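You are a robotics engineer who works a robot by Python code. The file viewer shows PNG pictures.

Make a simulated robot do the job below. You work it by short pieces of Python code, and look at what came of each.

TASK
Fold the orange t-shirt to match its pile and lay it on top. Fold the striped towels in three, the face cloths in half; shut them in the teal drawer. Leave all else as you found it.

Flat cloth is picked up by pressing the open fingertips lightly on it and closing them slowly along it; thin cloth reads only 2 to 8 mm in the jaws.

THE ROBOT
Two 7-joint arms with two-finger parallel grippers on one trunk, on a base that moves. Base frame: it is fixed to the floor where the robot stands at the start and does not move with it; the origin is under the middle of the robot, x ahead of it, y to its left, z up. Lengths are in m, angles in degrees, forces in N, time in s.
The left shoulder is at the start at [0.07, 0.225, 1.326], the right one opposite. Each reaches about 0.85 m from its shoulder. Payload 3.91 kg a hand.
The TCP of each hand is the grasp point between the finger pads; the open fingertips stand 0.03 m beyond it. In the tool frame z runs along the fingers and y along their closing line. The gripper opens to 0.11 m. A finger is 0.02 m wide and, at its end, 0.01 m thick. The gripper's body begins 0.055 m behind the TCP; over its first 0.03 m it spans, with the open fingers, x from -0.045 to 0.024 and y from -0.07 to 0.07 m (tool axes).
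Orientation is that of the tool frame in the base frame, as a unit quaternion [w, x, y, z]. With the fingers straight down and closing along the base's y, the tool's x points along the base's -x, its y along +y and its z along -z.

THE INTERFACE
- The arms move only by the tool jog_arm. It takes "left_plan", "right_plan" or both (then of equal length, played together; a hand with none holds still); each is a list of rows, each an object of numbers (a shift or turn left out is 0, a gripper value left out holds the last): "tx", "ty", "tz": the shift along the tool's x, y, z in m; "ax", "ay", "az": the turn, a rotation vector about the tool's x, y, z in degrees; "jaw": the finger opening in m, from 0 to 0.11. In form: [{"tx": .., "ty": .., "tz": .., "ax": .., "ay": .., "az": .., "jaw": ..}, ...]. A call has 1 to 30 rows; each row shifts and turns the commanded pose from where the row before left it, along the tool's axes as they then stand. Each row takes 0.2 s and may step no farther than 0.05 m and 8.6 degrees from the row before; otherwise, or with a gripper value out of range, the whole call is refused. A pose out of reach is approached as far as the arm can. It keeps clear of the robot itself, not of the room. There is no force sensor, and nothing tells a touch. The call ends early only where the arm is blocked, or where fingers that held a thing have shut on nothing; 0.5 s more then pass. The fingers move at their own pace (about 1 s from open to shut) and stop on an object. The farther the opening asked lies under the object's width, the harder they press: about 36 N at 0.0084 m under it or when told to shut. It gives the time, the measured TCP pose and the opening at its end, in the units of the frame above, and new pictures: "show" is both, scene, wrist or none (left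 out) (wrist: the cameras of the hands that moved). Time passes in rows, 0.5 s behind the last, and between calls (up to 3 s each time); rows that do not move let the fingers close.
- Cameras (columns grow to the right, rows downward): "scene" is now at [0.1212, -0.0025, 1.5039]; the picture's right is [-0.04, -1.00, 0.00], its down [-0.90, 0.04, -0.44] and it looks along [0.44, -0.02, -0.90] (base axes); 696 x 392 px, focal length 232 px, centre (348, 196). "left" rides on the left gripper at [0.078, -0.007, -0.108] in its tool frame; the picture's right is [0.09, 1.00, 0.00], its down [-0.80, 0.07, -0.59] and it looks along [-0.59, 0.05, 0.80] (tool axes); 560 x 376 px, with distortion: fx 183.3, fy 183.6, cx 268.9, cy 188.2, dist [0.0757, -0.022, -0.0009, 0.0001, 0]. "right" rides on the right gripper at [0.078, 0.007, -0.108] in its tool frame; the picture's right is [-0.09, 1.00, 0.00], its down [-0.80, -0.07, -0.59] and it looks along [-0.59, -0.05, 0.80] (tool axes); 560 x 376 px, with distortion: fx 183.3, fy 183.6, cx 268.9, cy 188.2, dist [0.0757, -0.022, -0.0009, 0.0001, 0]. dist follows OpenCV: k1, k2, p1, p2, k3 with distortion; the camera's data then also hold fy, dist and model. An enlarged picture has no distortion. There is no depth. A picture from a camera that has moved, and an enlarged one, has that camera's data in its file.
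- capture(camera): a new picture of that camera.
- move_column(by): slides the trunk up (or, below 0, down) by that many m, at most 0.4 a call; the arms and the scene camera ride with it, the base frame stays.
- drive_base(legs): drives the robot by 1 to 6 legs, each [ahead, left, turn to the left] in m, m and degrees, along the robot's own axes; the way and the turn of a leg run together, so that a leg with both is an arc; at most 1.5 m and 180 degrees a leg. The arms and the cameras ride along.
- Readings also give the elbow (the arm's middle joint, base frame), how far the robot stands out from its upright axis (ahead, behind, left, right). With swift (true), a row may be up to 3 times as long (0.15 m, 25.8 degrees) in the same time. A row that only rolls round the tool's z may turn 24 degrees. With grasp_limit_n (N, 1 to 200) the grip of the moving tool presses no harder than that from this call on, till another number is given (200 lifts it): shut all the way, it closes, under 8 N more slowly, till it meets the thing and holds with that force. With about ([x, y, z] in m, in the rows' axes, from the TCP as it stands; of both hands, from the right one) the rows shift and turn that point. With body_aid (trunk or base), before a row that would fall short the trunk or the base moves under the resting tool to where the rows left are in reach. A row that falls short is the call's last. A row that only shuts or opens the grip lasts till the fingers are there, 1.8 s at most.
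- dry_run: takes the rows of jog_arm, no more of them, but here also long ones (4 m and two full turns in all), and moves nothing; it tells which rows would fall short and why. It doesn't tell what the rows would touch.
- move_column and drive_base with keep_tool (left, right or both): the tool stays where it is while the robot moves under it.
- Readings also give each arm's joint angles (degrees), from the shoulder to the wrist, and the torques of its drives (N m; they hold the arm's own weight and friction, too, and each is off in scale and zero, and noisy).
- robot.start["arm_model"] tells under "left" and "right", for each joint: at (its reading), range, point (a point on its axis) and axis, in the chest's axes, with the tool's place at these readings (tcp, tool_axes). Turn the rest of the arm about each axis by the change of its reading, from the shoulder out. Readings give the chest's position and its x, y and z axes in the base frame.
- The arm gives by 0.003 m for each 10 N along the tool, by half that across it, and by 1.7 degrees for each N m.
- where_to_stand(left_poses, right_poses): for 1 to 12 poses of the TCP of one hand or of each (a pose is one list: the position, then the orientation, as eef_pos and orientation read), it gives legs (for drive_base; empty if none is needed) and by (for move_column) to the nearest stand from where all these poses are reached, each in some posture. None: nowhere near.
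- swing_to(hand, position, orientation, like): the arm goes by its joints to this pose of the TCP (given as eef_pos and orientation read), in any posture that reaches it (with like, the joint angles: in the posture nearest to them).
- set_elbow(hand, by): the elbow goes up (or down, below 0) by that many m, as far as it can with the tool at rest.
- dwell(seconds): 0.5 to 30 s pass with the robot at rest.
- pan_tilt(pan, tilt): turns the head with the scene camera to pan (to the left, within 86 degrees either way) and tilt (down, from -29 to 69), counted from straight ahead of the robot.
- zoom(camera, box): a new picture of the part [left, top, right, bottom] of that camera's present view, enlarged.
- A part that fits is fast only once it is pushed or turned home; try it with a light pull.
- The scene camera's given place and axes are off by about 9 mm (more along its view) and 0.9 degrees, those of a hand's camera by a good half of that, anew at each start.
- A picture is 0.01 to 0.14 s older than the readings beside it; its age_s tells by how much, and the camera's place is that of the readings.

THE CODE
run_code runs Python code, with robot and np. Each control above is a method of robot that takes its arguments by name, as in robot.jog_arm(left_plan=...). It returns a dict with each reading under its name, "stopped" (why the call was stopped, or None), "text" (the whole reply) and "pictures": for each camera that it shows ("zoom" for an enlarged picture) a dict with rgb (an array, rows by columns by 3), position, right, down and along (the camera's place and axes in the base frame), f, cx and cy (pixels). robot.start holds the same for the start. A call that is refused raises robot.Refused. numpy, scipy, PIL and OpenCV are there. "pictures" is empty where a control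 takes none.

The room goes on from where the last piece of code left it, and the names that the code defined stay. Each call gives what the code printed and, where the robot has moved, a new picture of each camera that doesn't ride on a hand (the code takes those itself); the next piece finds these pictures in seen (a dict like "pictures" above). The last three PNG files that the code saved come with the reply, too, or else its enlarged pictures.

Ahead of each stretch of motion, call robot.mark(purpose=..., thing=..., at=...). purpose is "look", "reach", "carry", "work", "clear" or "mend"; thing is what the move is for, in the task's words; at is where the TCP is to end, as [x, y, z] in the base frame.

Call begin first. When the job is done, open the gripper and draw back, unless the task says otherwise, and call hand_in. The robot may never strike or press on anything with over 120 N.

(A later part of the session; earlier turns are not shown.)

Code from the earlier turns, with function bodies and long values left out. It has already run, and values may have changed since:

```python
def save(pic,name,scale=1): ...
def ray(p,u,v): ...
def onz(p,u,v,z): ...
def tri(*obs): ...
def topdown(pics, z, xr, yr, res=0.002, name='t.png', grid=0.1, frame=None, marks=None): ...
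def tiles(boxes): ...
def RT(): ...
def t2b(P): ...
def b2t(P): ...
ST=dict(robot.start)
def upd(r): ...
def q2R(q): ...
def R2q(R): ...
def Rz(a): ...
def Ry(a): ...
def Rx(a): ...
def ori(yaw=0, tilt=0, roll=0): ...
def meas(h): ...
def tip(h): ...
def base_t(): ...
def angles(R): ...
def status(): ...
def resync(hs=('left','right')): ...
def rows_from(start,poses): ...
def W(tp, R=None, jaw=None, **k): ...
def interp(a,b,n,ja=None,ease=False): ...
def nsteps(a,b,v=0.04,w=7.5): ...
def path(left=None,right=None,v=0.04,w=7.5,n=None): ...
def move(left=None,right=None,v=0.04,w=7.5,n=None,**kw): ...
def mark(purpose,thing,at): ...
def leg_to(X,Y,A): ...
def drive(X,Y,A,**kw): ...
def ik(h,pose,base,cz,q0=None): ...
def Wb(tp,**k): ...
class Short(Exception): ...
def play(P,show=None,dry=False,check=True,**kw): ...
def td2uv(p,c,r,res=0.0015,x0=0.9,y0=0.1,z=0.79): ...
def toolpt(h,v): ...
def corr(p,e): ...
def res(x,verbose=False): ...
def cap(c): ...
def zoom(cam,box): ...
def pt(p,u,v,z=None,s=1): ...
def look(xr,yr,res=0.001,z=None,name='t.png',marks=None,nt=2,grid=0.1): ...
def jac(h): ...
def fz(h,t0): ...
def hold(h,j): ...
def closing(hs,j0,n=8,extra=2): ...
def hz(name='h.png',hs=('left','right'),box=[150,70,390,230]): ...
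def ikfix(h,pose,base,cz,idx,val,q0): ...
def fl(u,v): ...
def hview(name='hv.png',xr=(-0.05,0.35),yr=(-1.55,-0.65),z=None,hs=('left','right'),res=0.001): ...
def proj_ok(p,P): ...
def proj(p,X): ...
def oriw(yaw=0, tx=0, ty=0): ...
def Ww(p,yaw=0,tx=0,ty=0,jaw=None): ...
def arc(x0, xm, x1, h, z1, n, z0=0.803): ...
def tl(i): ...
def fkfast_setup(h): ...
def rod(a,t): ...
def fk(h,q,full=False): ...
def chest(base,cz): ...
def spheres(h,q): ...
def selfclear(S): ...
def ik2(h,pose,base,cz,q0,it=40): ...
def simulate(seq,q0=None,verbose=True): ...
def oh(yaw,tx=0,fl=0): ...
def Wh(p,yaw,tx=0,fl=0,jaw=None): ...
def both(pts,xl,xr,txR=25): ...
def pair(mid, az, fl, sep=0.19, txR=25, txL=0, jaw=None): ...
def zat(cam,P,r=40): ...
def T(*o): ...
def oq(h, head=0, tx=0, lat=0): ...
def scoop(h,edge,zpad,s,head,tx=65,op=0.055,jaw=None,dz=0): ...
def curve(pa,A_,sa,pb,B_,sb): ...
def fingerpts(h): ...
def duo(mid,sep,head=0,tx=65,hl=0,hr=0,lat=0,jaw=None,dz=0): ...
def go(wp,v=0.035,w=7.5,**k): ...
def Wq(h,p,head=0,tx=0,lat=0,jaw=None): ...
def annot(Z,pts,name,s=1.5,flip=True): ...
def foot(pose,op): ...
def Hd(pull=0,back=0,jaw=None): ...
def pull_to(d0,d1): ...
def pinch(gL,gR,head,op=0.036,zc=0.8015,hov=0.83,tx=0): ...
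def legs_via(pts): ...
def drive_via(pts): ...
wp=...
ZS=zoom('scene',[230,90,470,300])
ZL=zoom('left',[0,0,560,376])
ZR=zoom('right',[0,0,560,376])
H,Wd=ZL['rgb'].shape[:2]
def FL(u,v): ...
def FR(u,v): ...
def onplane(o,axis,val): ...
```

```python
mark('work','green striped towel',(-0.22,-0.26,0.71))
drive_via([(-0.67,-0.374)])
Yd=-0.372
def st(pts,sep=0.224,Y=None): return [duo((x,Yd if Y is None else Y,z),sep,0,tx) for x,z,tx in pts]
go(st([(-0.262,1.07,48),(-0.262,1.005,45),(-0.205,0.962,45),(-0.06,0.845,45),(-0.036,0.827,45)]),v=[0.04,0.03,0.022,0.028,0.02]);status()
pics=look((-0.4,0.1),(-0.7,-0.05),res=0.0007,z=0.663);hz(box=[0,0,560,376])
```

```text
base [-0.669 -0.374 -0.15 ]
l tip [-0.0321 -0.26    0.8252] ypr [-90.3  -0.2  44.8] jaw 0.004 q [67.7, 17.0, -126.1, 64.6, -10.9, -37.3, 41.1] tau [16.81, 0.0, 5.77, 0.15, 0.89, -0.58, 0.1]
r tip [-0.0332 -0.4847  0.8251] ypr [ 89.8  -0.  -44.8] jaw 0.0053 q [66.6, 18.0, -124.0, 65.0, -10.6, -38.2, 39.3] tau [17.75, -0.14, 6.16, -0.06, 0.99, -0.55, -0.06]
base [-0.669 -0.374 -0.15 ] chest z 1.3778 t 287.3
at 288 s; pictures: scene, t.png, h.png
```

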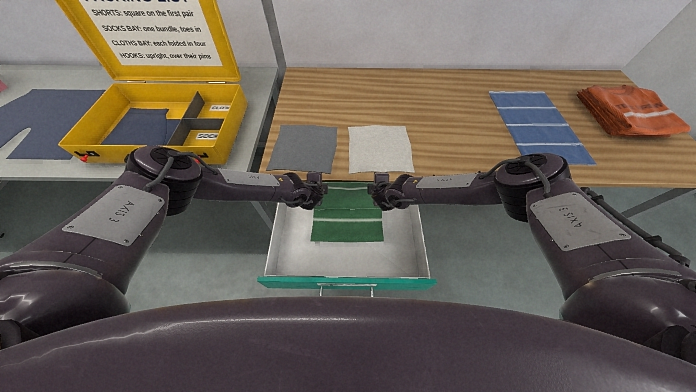

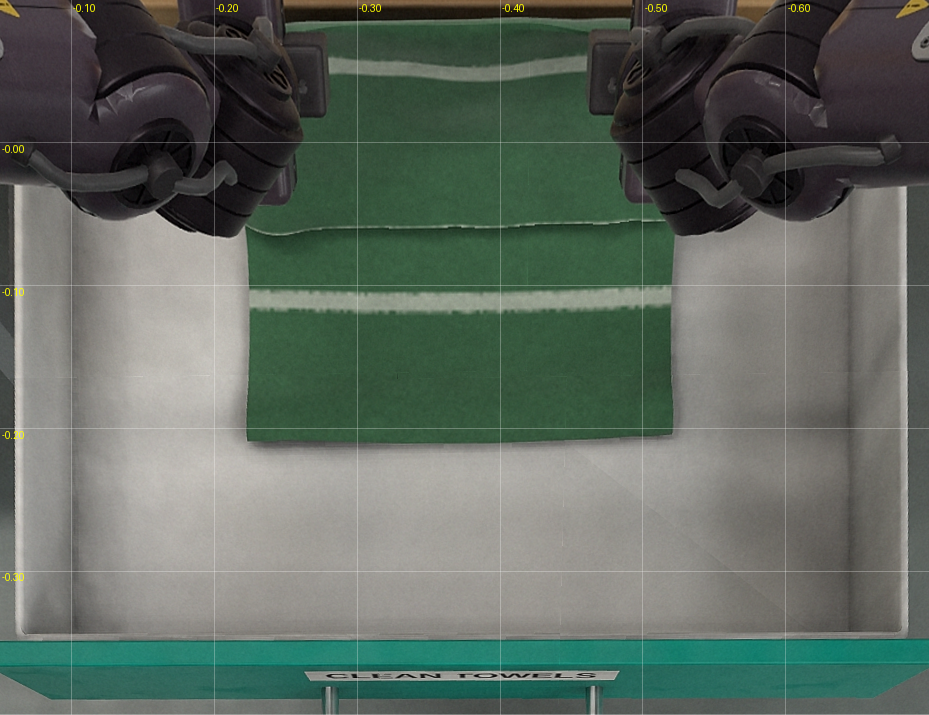

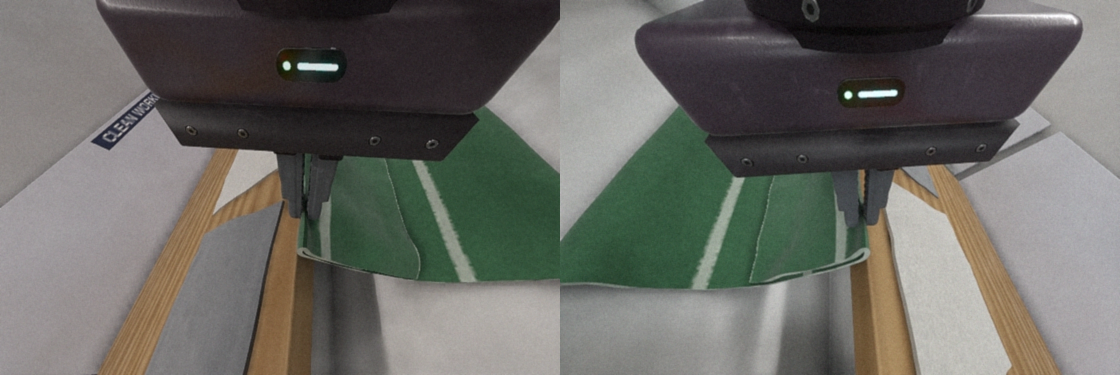

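```python
go(st([(-0.05,0.815,45),(-0.072,0.80,45),(-0.115,0.768,43)]),v=0.016);hz('h0.png',box=[0,0,560,376])
go(st([(-0.16,0.722,40),(-0.188,0.692,36)]),v=0.018);status()
pics=look((-0.4,0.1),(-0.7,-0.05),res=0.0007,z=0.672);hz(box=[60,0,480,280])
```

```text
l tip [-0.1853 -0.2593  0.6905] ypr [-90.   -0.   35.8] jaw 0.004 q [48.1, 16.3, -125.4, 60.2, -0.7, -40.0, 34.1] tau [12.03, -0.3, 3.96, 1.43, 0.67, -0.19, 0.11]
r tip [-0.1857 -0.4841  0.6901] ypr [ 89.7  -0.1 -36. ] jaw 0.0053 q [47.3, 16.5, -124.3, 60.1, -0.4, -40.6, 33.3] tau [13.16, -0.43, 4.29, 1.5, 0.77, -0.41, -0.07]
base [-0.669 -0.374 -0.15 ] chest z 1.3772 t 291.9
at 292 s; pictures: scene, h0.png, t.png, h.png
```

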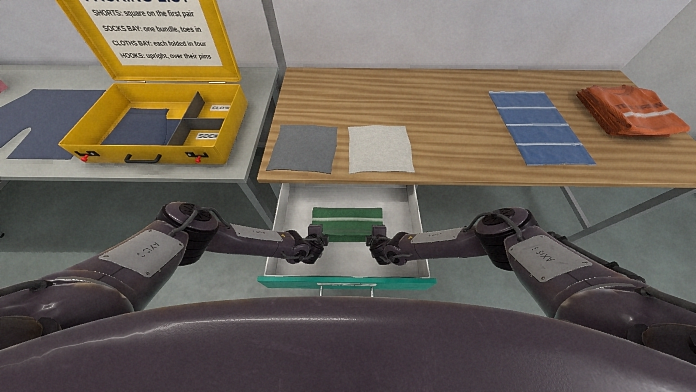

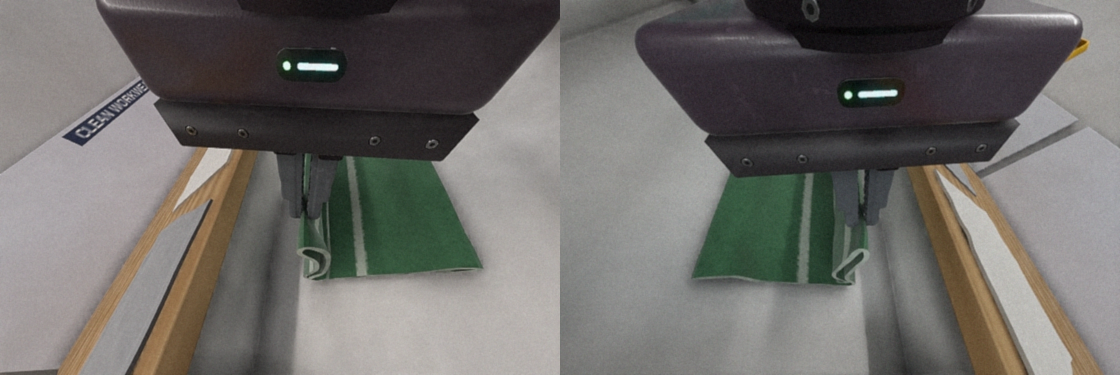

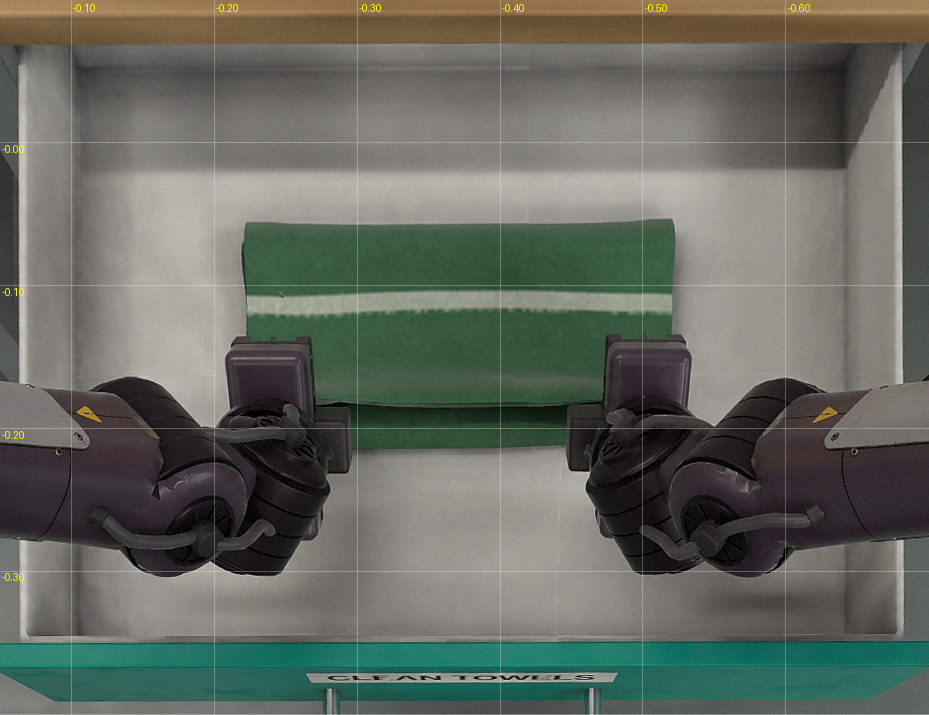

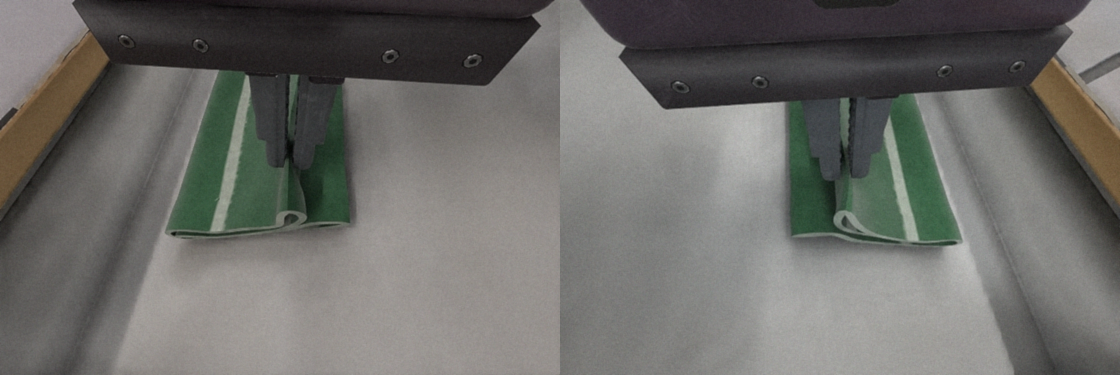

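```python
go(st([(-0.198,0.679,36)]),v=0.012)
mark('clear','green striped towel',(-0.27,-0.26,0.90))
wp=[duo((-0.199,Yd,0.681),0.224,0,36,jaw=0.022),duo((-0.222,Yd,0.705),0.224,0,34),duo((-0.26,Yd,0.88),0.224,0,15,jaw=0.036)]
go(wp,v=[0.002,0.018,0.04]);status()
pics=look((-0.4,0.1),(-0.7,-0.05),res=0.0007,z=0.672);hz(box=[0,0,560,376])
```

```text
l tip [-0.2569 -0.2595  0.8781] ypr [-90.1   0.1  15.1] jaw 0.036 q [60.4, 37.7, -97.5, 104.8, -60.5, -42.2, 57.7] tau [12.15, 0.75, 6.49, 3.44, 0.11, -0.28, 0.19]
r tip [-0.2565 -0.4847  0.8787] ypr [ 90.1   0.1 -15. ] jaw 0.0363 q [59.8, 37.7, -96.7, 104.7, -61.2, -42.4, 57.9] tau [13.47, 0.54, 7.28, 2.94, 0.15, -0.27, -0.02]
base [-0.669 -0.374 -0.15 ] chest z 1.3774 t 295.2
at 295 s; pictures: scene, t.png, h.png
```

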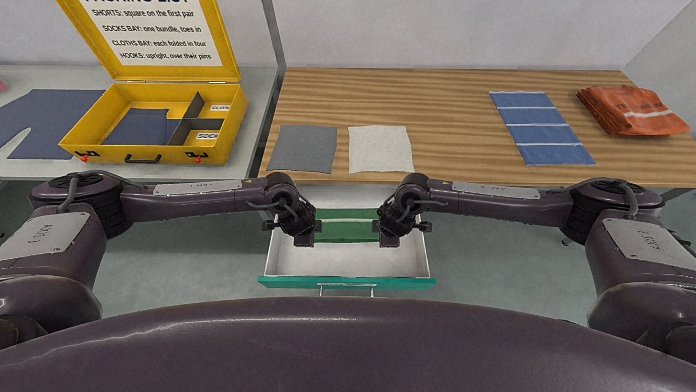

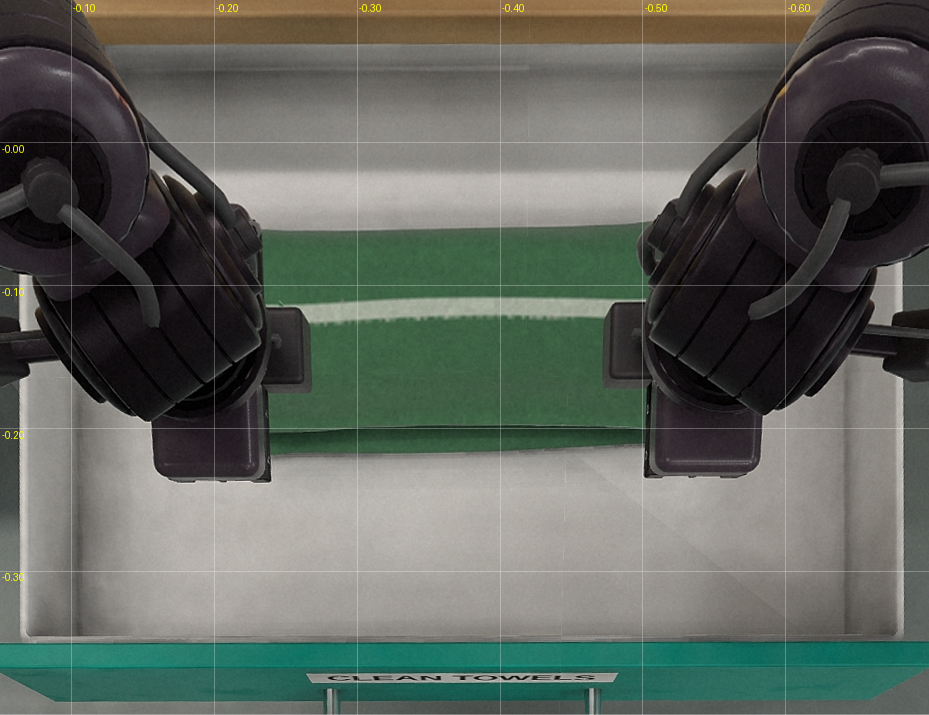

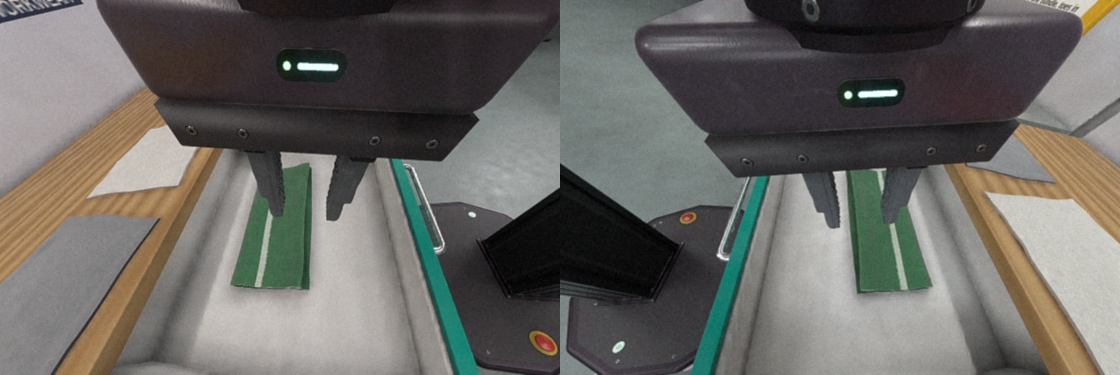

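```python
mark('reach','blue striped towel',(0.24,-1.158,0.835))
drive(-0.30,-1.262,0)
pics=look((-0.02,0.66),(-1.6,-0.9),res=0.0008,z=0.804,marks=[(0.240,-1.158),(0.245,-1.378)]);status()
```

```text
base [-0.296 -1.252  0.05 ]
l tip [ 0.1172 -1.1401  0.8782] ypr [-90.   0.  15.] jaw 0.036 q [60.5, 37.6, -97.4, 104.5, -60.9, -42.0, 57.9] tau [12.93, 1.1, 7.09, 4.17, 0.19, -0.24, 0.17]
r tip [ 0.1169 -1.365   0.8781] ypr [ 90.1   0.1 -15. ] jaw 0.0363 q [59.8, 37.6, -96.7, 104.6, -61.2, -42.5, 58.0] tau [13.6, 0.84, 7.23, 3.43, 0.26, -0.28, -0.05]
base [-0.296 -1.252  0.05 ] chest z 1.3774 t 300.6
at 301 s; pictures: scene, t.png
```

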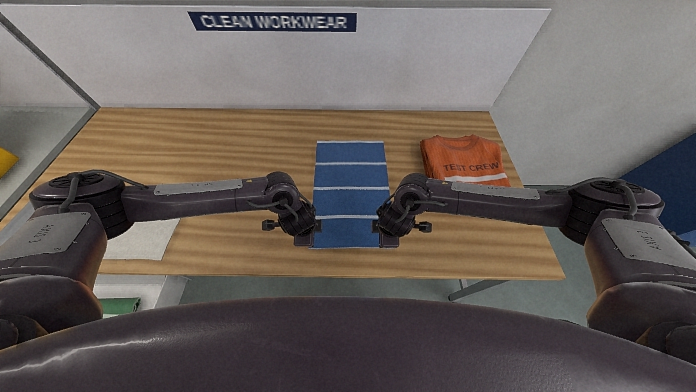

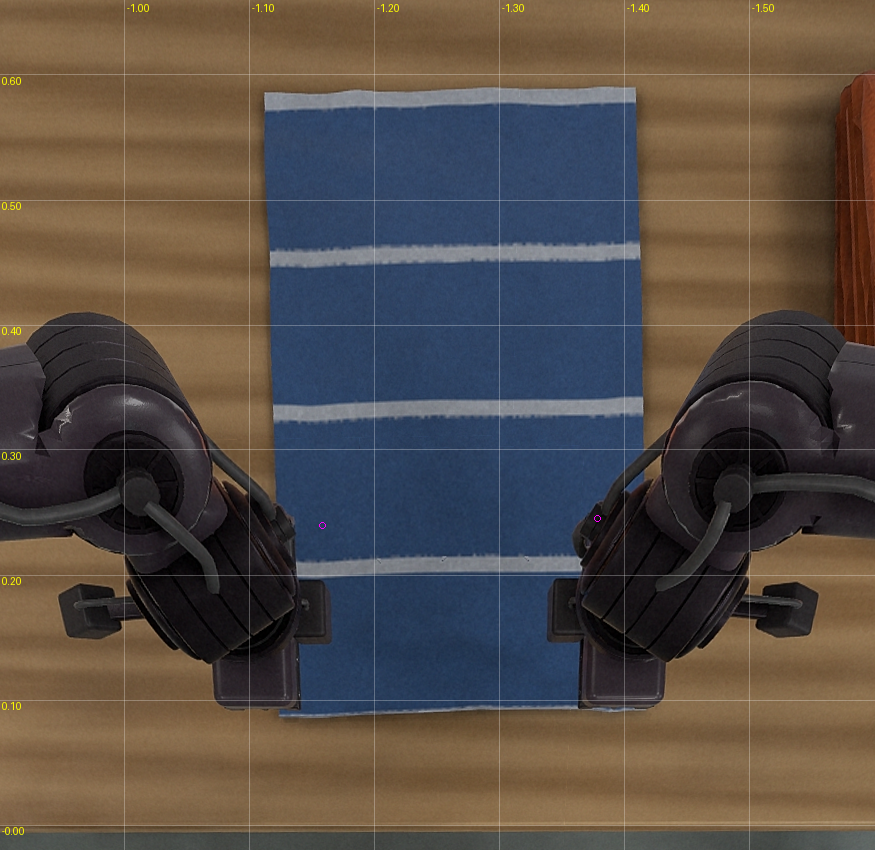

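```python
pinch((0.241,-1.158),(0.246,-1.378),1.2);hz('h0.png')
assert min(ST['left_gripper_width'],ST['right_gripper_width'])>0.003
mark('carry','blue striped towel',(-0.22,-0.26,0.73))
wp=[duo((0.245,-1.268,0.83),0.221,1.2,4),duo((0.255,-1.266,0.95),0.222,0.5,24),duo((0.23,-1.26,1.09),0.222,0,42),duo((0.17,-1.255,1.19),0.222,0,52)]
go(wp,v=[0.015,0.03,0.035,0.035])
drive(-0.675,-0.374,0);status()
ZS=zoom('scene',[230,90,470,300]);save(ZS,'z.png',1.8);hz(box=[0,0,560,376])
```

```text
touch [ 0.2412 -1.1581  0.8042] [ 0.2467 -1.3775  0.8042]
l tip [ 0.2422 -1.1584  0.8038] ypr [-88.7   0.    0.2] jaw 0.004 q [61.0, 8.1, -94.3, 41.5, -62.4, -12.7, 32.5] tau [13.98, -0.52, 3.12, 1.31, -0.21, 0.13, 0.11]
r tip [ 0.2473 -1.3775  0.8041] ypr [91.   0.1 -0.2] jaw 0.0056 q [61.3, 12.5, -94.4, 43.8, -61.8, -11.7, 28.6] tau [16.75, 0.22, 4.38, 0.54, 0.0, -0.17, -0.04]
base [-0.296 -1.252  0.05 ] chest z 1.3775 t 309.1
base [-0.68  -0.378  0.65 ]
l tip [-0.2148 -0.2618  1.1896] ypr [-89.7  -0.2  51.8] jaw 0.004 q [119.6, 28.6, -111.7, 139.6, -84.4, -37.4, 112.6] tau [12.03, 0.66, 5.51, -2.23, -0.56, -0.91, 0.09]
r tip [-0.2129 -0.4847  1.1907] ypr [ 90.4   0.  -52.1] jaw 0.0053 q [119.9, 29.3, -112.0, 140.3, -84.7, -37.6, 113.3] tau [12.43, -0.08, 5.95, -2.43, -0.61, -0.85, -0.12]
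base [-0.68  -0.378  0.65 ] chest z 1.3772 t 318.1
at 319 s; pictures: scene, h0.png, z.png, h.png
```

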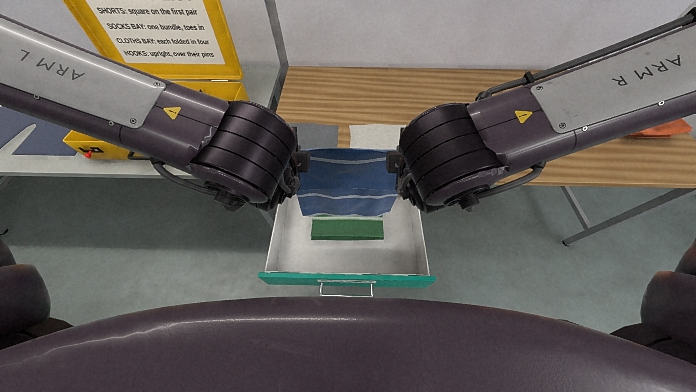

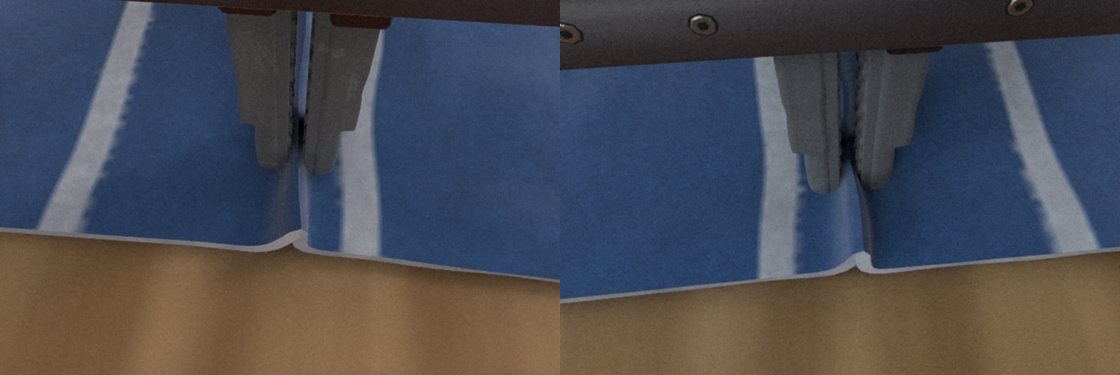

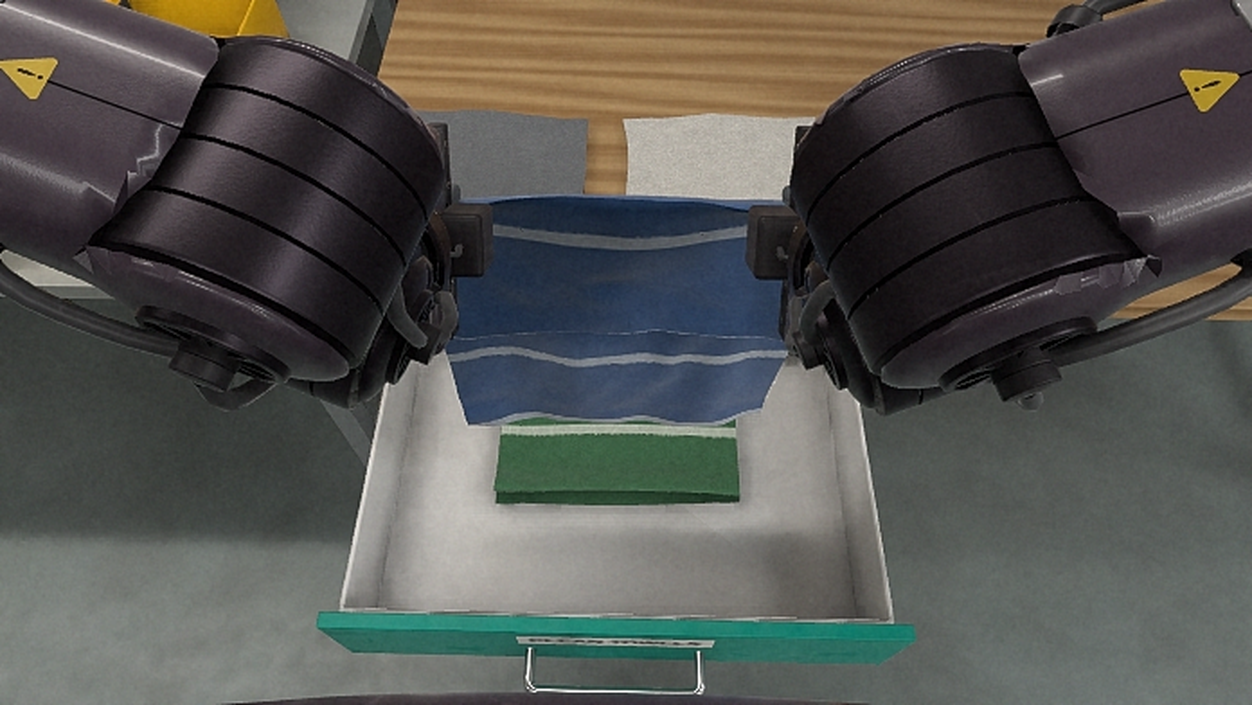

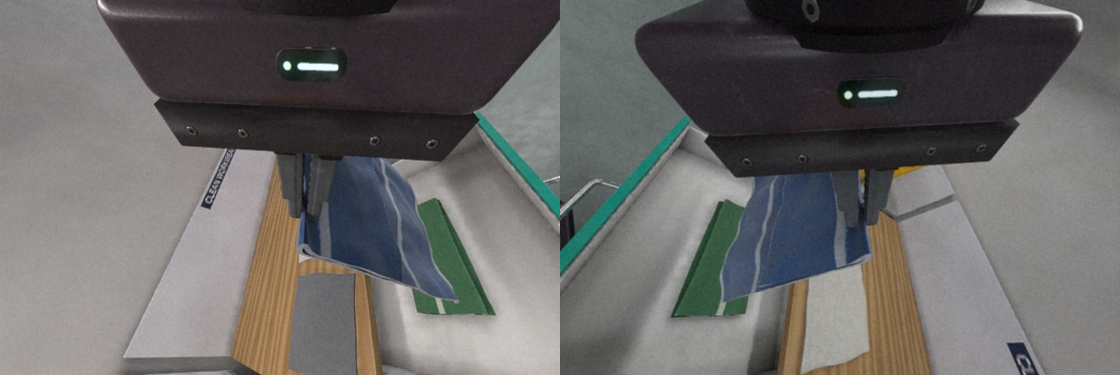

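```python
mark('work','blue striped towel',(-0.22,-0.26,0.725))
go(st([(-0.25,1.08,48),(-0.25,1.015,45),(-0.198,0.975,45),(-0.06,0.858,45),(-0.036,0.839,45)],0.222),v=[0.04,0.03,0.022,0.028,0.02]);status()
pics=look((-0.4,0.1),(-0.7,-0.05),res=0.0007,z=0.675);hz(box=[0,0,560,376])
```

```text
l tip [-0.0355 -0.2616  0.8387] ypr [-89.9  -0.2  45.2] jaw 0.004 q [69.1, 17.3, -125.3, 65.7, -12.1, -37.3, 41.0] tau [17.44, 0.6, 5.56, -0.12, 1.02, -0.36, 0.07]
r tip [-0.0358 -0.4834  0.8384] ypr [ 89.8  -0.2 -44.9] jaw 0.0053 q [68.6, 18.5, -123.9, 66.6, -12.7, -38.4, 40.8] tau [18.77, 0.44, 6.15, -0.12, 1.07, -0.59, -0.03]
base [-0.68  -0.378  0.65 ] chest z 1.3774 t 323.4
at 324 s; pictures: scene, t.png, h.png
```

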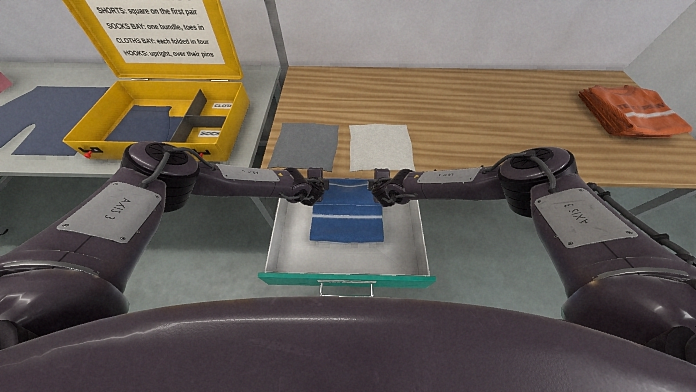

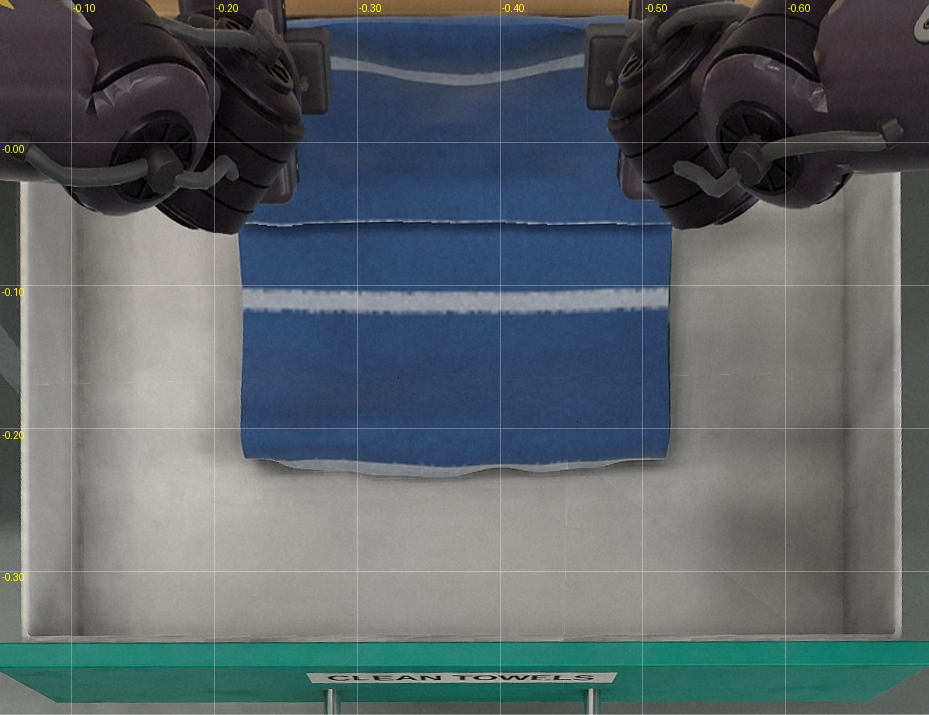

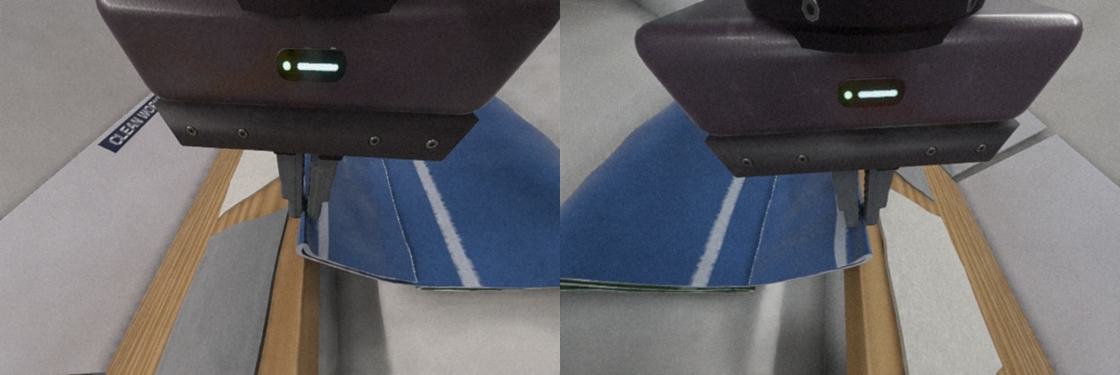

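```python
mark('mend','blue striped towel',(0.06,-0.79,0.84))
go(st([(-0.075,0.90,45),(-0.16,1.03,48),(-0.19,1.19,52)],0.222),v=[0.03,0.035,0.04])
ZG=zoom('left',[60,0,400,230]);save(ZG,'l.png',1.5)
pics=look((-0.4,0.1),(-0.7,-0.05),res=0.0007,z=0.672)
```

```text
at 328 s; pictures: scene, l.png, t.png
```

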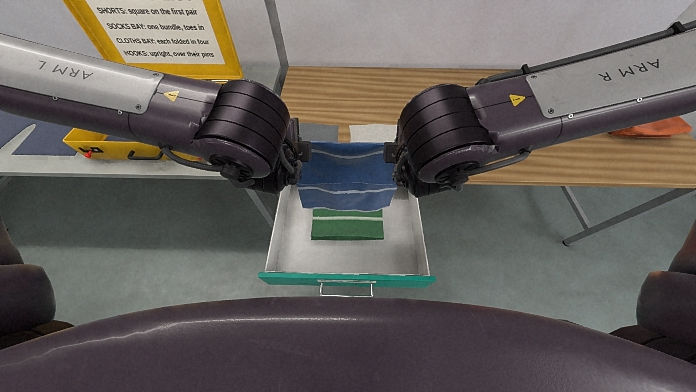

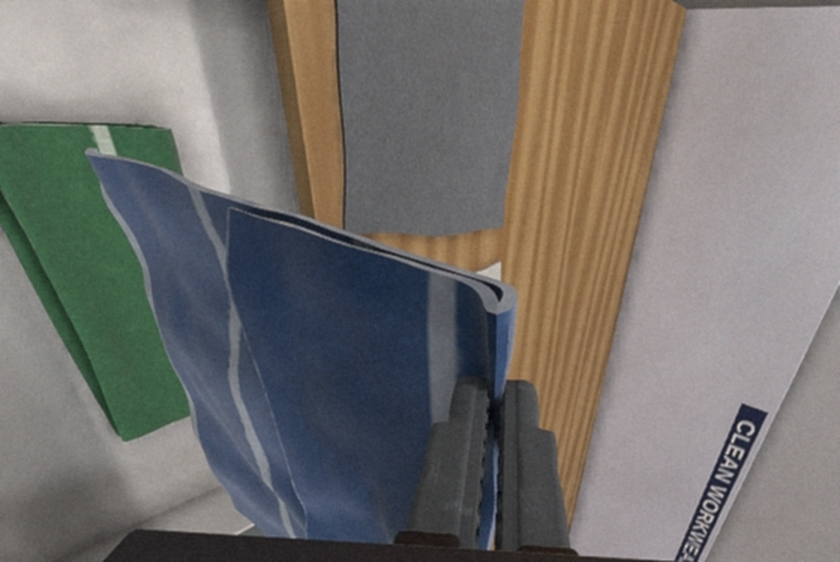

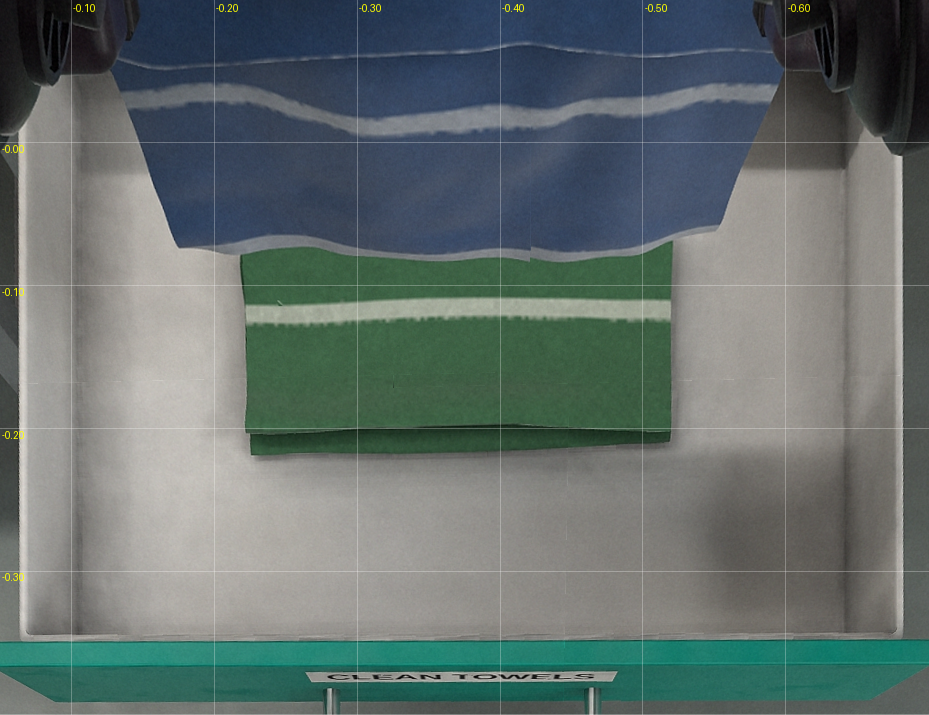

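```python
drive(-0.37,-0.91,0)
go(st([(0.40,1.165,64),(0.345,1.105,60),(0.235,0.975,52),(0.175,0.925,48),(0.075,0.828,42),(0.066,0.816,40)],0.222,Y=-0.91),v=[0.04,0.025,0.035,0.02,0.025,0.012])
status();hz(box=[60,0,480,280])
wp=[duo((0.065,-0.91,0.818),0.222,0,40,jaw=0.022),duo((0.04,-0.91,0.84),0.222,0,36),duo((0.02,-0.91,0.88),0.222,0,20,jaw=0.028)]
go(wp,v=[0.002,0.02,0.035])
pics=look((-0.02,0.5),(-1.25,-0.6),res=0.0008,z=0.806)
```

```text
base [-0.378 -0.902 -0.15 ]
l tip [ 0.0669 -0.7986  0.8156] ypr [-90.    0.   39.9] jaw 0.004 q [68.2, 24.8, -136.1, 97.4, -7.1, -60.7, 47.3] tau [11.85, 0.06, 5.36, 3.04, 0.56, -0.36, 0.13]
r tip [ 0.0667 -1.0203  0.8154] ypr [ 90.    0.1 -40.2] jaw 0.0036 q [66.8, 27.5, -135.4, 97.8, -1.8, -60.3, 40.7] tau [13.04, 0.96, 4.95, 2.7, 0.71, -0.31, -0.09]
base [-0.378 -0.902 -0.15 ] chest z 1.3769 t 340.7
at 343 s; pictures: scene, h.png, t.png
```

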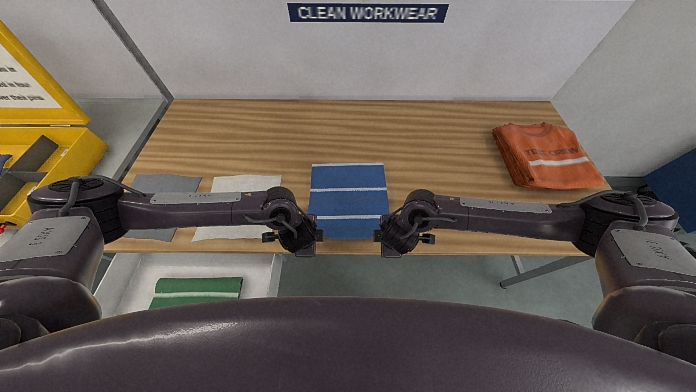

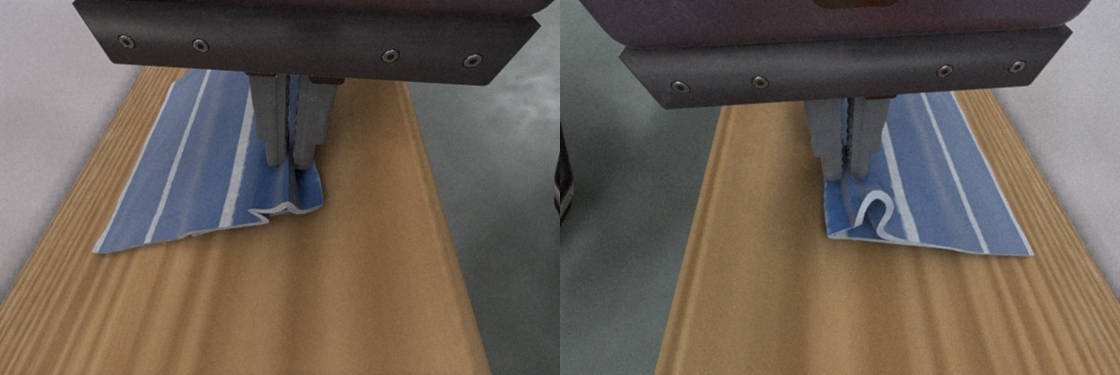

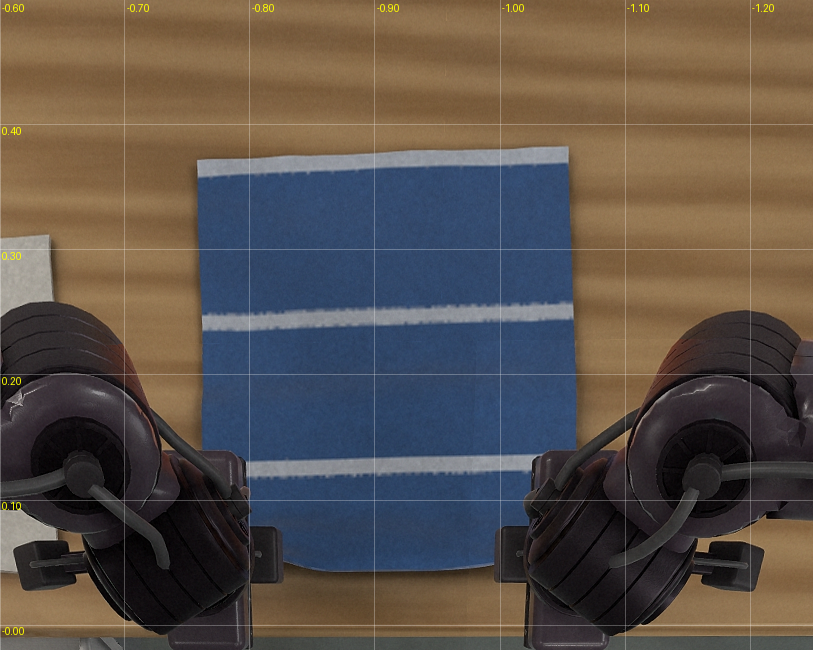

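```python
mark('mend','green striped towel',(-0.19,-0.26,0.70))
drive(-0.645,-0.374,0)
go([duo((-0.205,Yd,0.79),0.224,0,6,jaw=0.028),duo((-0.192,Yd,0.705),0.224,0,2)],v=[0.04,0.03]);status()
ZL=zat('left',(-0.19,-0.24,0.67),60);ZR=zat('right',(-0.19,-0.505,0.67),60);ZS=zoom('scene',[290,195,410,262])
save(ZL,'l.png',1.5);save(ZR,'r.png',1.5);save(ZS,'z.png',1.5)
```

```text
base [-0.643 -0.373 -0.35 ]
l tip [-0.1919 -0.2602  0.7052] ypr [-89.9   0.1   2. ] jaw 0.0277 q [50.8, 15.1, -103.4, 52.4, -46.2, -17.3, 35.4] tau [14.6, -0.7, 4.49, 1.83, 0.12, -0.02, 0.22]
r tip [-0.1918 -0.4844  0.7051] ypr [90.3  0.3 -2.1] jaw 0.0277 q [48.4, 15.1, -98.1, 51.6, -47.1, -20.3, 31.3] tau [15.82, -0.9, 5.06, 1.8, 0.12, -0.03, -0.07]
base [-0.643 -0.373 -0.35 ] chest z 1.3767 t 348.2
at 348 s; pictures: scene, l.png, r.png, z.png
```

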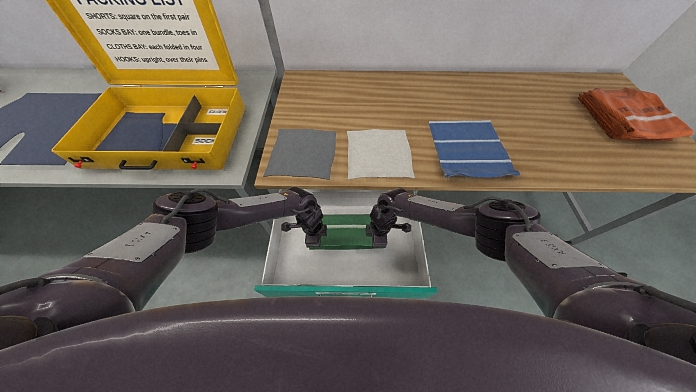

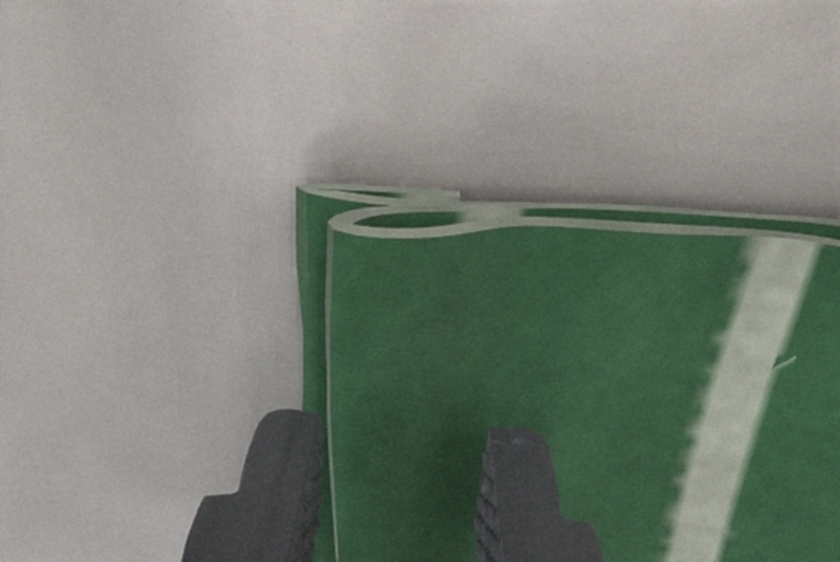

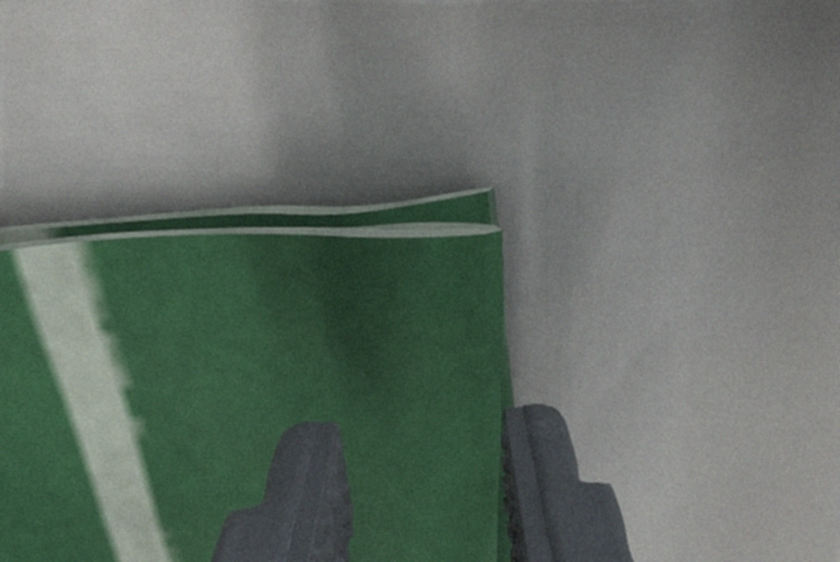

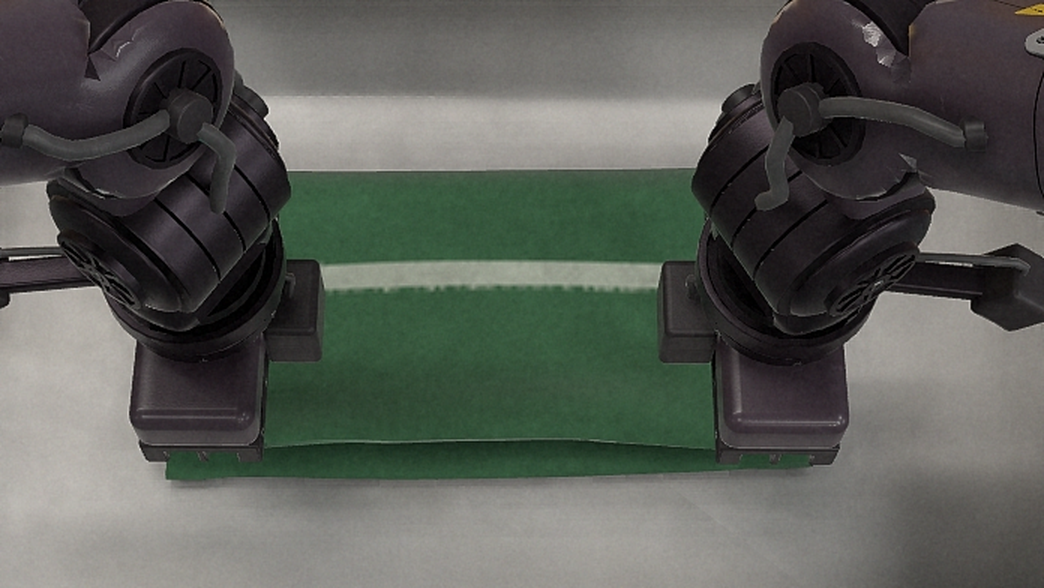

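```python
Sold=[p for p in pics]  # latest look was the blue on the table; use the present zoom for the bottom corners
print('bottom L',T((ZS,166,479,1.5),(ZL,298,186,1.5)),'bottom R',T((ZS,808,467,1.5),(ZR,492,188,1.5)))
print('top L',onplane((ZL,330,225,1.5),1,-0.222),'top R',onplane((ZR,500,229,1.5),1,-0.519),'tuck end',onplane((ZL,459,192,1.5),1,-0.226))
print('top surf',onplane((ZL,400,237,1.5),1,-0.222),onplane((ZL,600,228,1.5),1,-0.222),onplane((ZL,780,238,1.5),1,-0.222))
curve(ZS,[(275,447),(320,443)],1.5,ZL,[(330,225),(328,400),(337,560)],1.5)
curve(ZS,[(705,446),(660,444)],1.5,ZR,[(500,229),(505,400),(500,560)],1.5)
for z in(0.675,0.685): print(pt(ZS,275,447,z=z,s=1.5),pt(ZS,705,446,z=z,s=1.5),pt(ZL,328,400,z=z,s=1.5),pt(ZR,503,400,z=z,s=1.5))
```

```text
bottom L (array([-0.2152, -0.2249,  0.6664]), [0.0007, 0.0007]) bottom R (array([-0.2044, -0.5183,  0.6596]), [0.0002, 0.0002])
top L [-0.2067 -0.222   0.7029] top R [-0.2054 -0.519   0.6922] tuck end [-0.1836 -0.226   0.6586]
top surf [-0.196  -0.222   0.7063] [-0.1625 -0.222   0.6923] [-0.1302 -0.222   0.6894]
(275, 447) [-0.2064 -0.2751  0.6846] 0.0
(320, 443) [-0.2049 -0.2953  0.6857] 0.0002
(705, 446) [-0.2042 -0.4685  0.6859] 0.0
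(660, 444) [-0.203  -0.4483  0.6847] 0.0
[-0.2031 -0.274   0.675 ] [-0.2003 -0.4696  0.675 ] [-0.2079 -0.2649  0.675 ] [-0.205  -0.4806  0.675 ]
[-0.2066 -0.2752  0.685 ] [-0.2038 -0.4686  0.685 ] [-0.2074 -0.2601  0.685 ] [-0.2049 -0.4852  0.685 ]
at 348 s; pictures: none, as the robot has not moved
```

```python
def foldgrip(xl,xr,z,tx,back=0,jaw=None,Y=Yd,sep=0.224):
    f=np.array([np.sin(np.radians(tx)),0,-np.cos(np.radians(tx))])
    return Wq('left',np.array([xl,Y+sep/2,z])-back*f,0,tx,jaw=jaw),Wq('right',np.array([xr,Y-sep/2,z])-back*f,0,tx,jaw=jaw)
go([foldgrip(-0.194,-0.192,0.6875,40,0.028,jaw=0.04),foldgrip(-0.194,-0.192,0.6875,40),foldgrip(-0.186,-0.184,0.6875,40)],v=[0.02,0.015,0.008])
hz('h0.png')
play({h:[hold(h,0.022),hold(h,0)] for h in('left','right')},check=False)
status();hz()
```

```text
l tip [-0.1862 -0.2598  0.6876] ypr [-89.9  -0.1  39.9] jaw 0.0036 q [43.2, 18.6, -125.3, 63.0, 11.5, -45.5, 25.5] tau [11.08, -0.06, 3.45, 2.5, 0.93, -0.26, 0.08]
r tip [-0.1834 -0.4839  0.6873] ypr [ 90.  -0. -40.] jaw 0.005 q [43.1, 17.6, -125.1, 62.1, 10.9, -45.5, 25.6] tau [11.88, -0.17, 4.19, 1.81, 1.03, -0.35, -0.06]
base [-0.643 -0.373 -0.35 ] chest z 1.3766 t 356.3
at 356 s; pictures: scene, h0.png, h.png
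```

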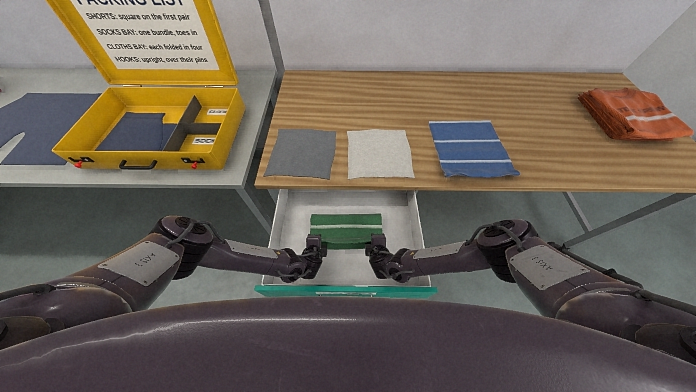

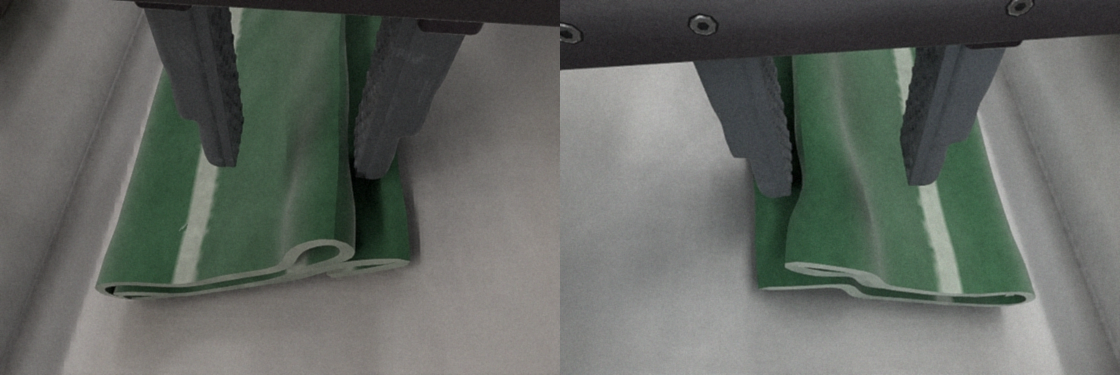

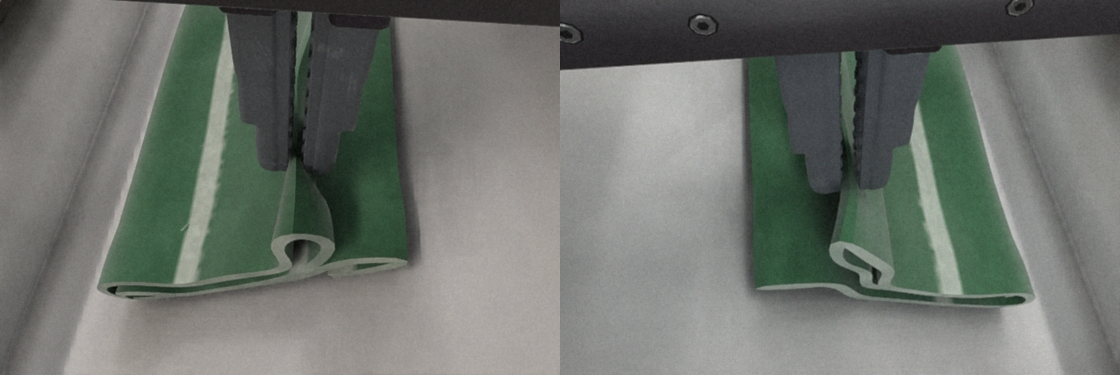

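```python
go(st([(-0.17,0.715,40),(-0.075,0.80,43),(-0.04,0.86,45),(-0.035,0.96,46),(-0.04,1.04,48)]),v=[0.015,0.025,0.025,0.025,0.025]);status()
ZS=zoom('scene',[270,130,430,250]);save(ZS,'z.png',1.8);hz(box=[60,0,380,220])
```

```text
l tip [-0.04   -0.2604  1.0401] ypr [-90.2  -0.2  47.9] jaw 0.0036 q [68.6, 42.1, -88.6, 105.6, -41.7, -56.8, 35.4] tau [15.83, 0.73, 8.52, 2.3, 1.04, -0.61, 0.07]
r tip [-0.04   -0.484   1.0398] ypr [ 90.1   0.2 -48.1] jaw 0.005 q [69.0, 41.4, -89.4, 105.3, -41.3, -56.9, 36.0] tau [16.56, 0.53, 8.94, 2.0, 1.11, -0.62, -0.11]
base [-0.643 -0.373 -0.35 ] chest z 1.3764 t 360.8
at 362 s; pictures: scene, z.png, h.png
```

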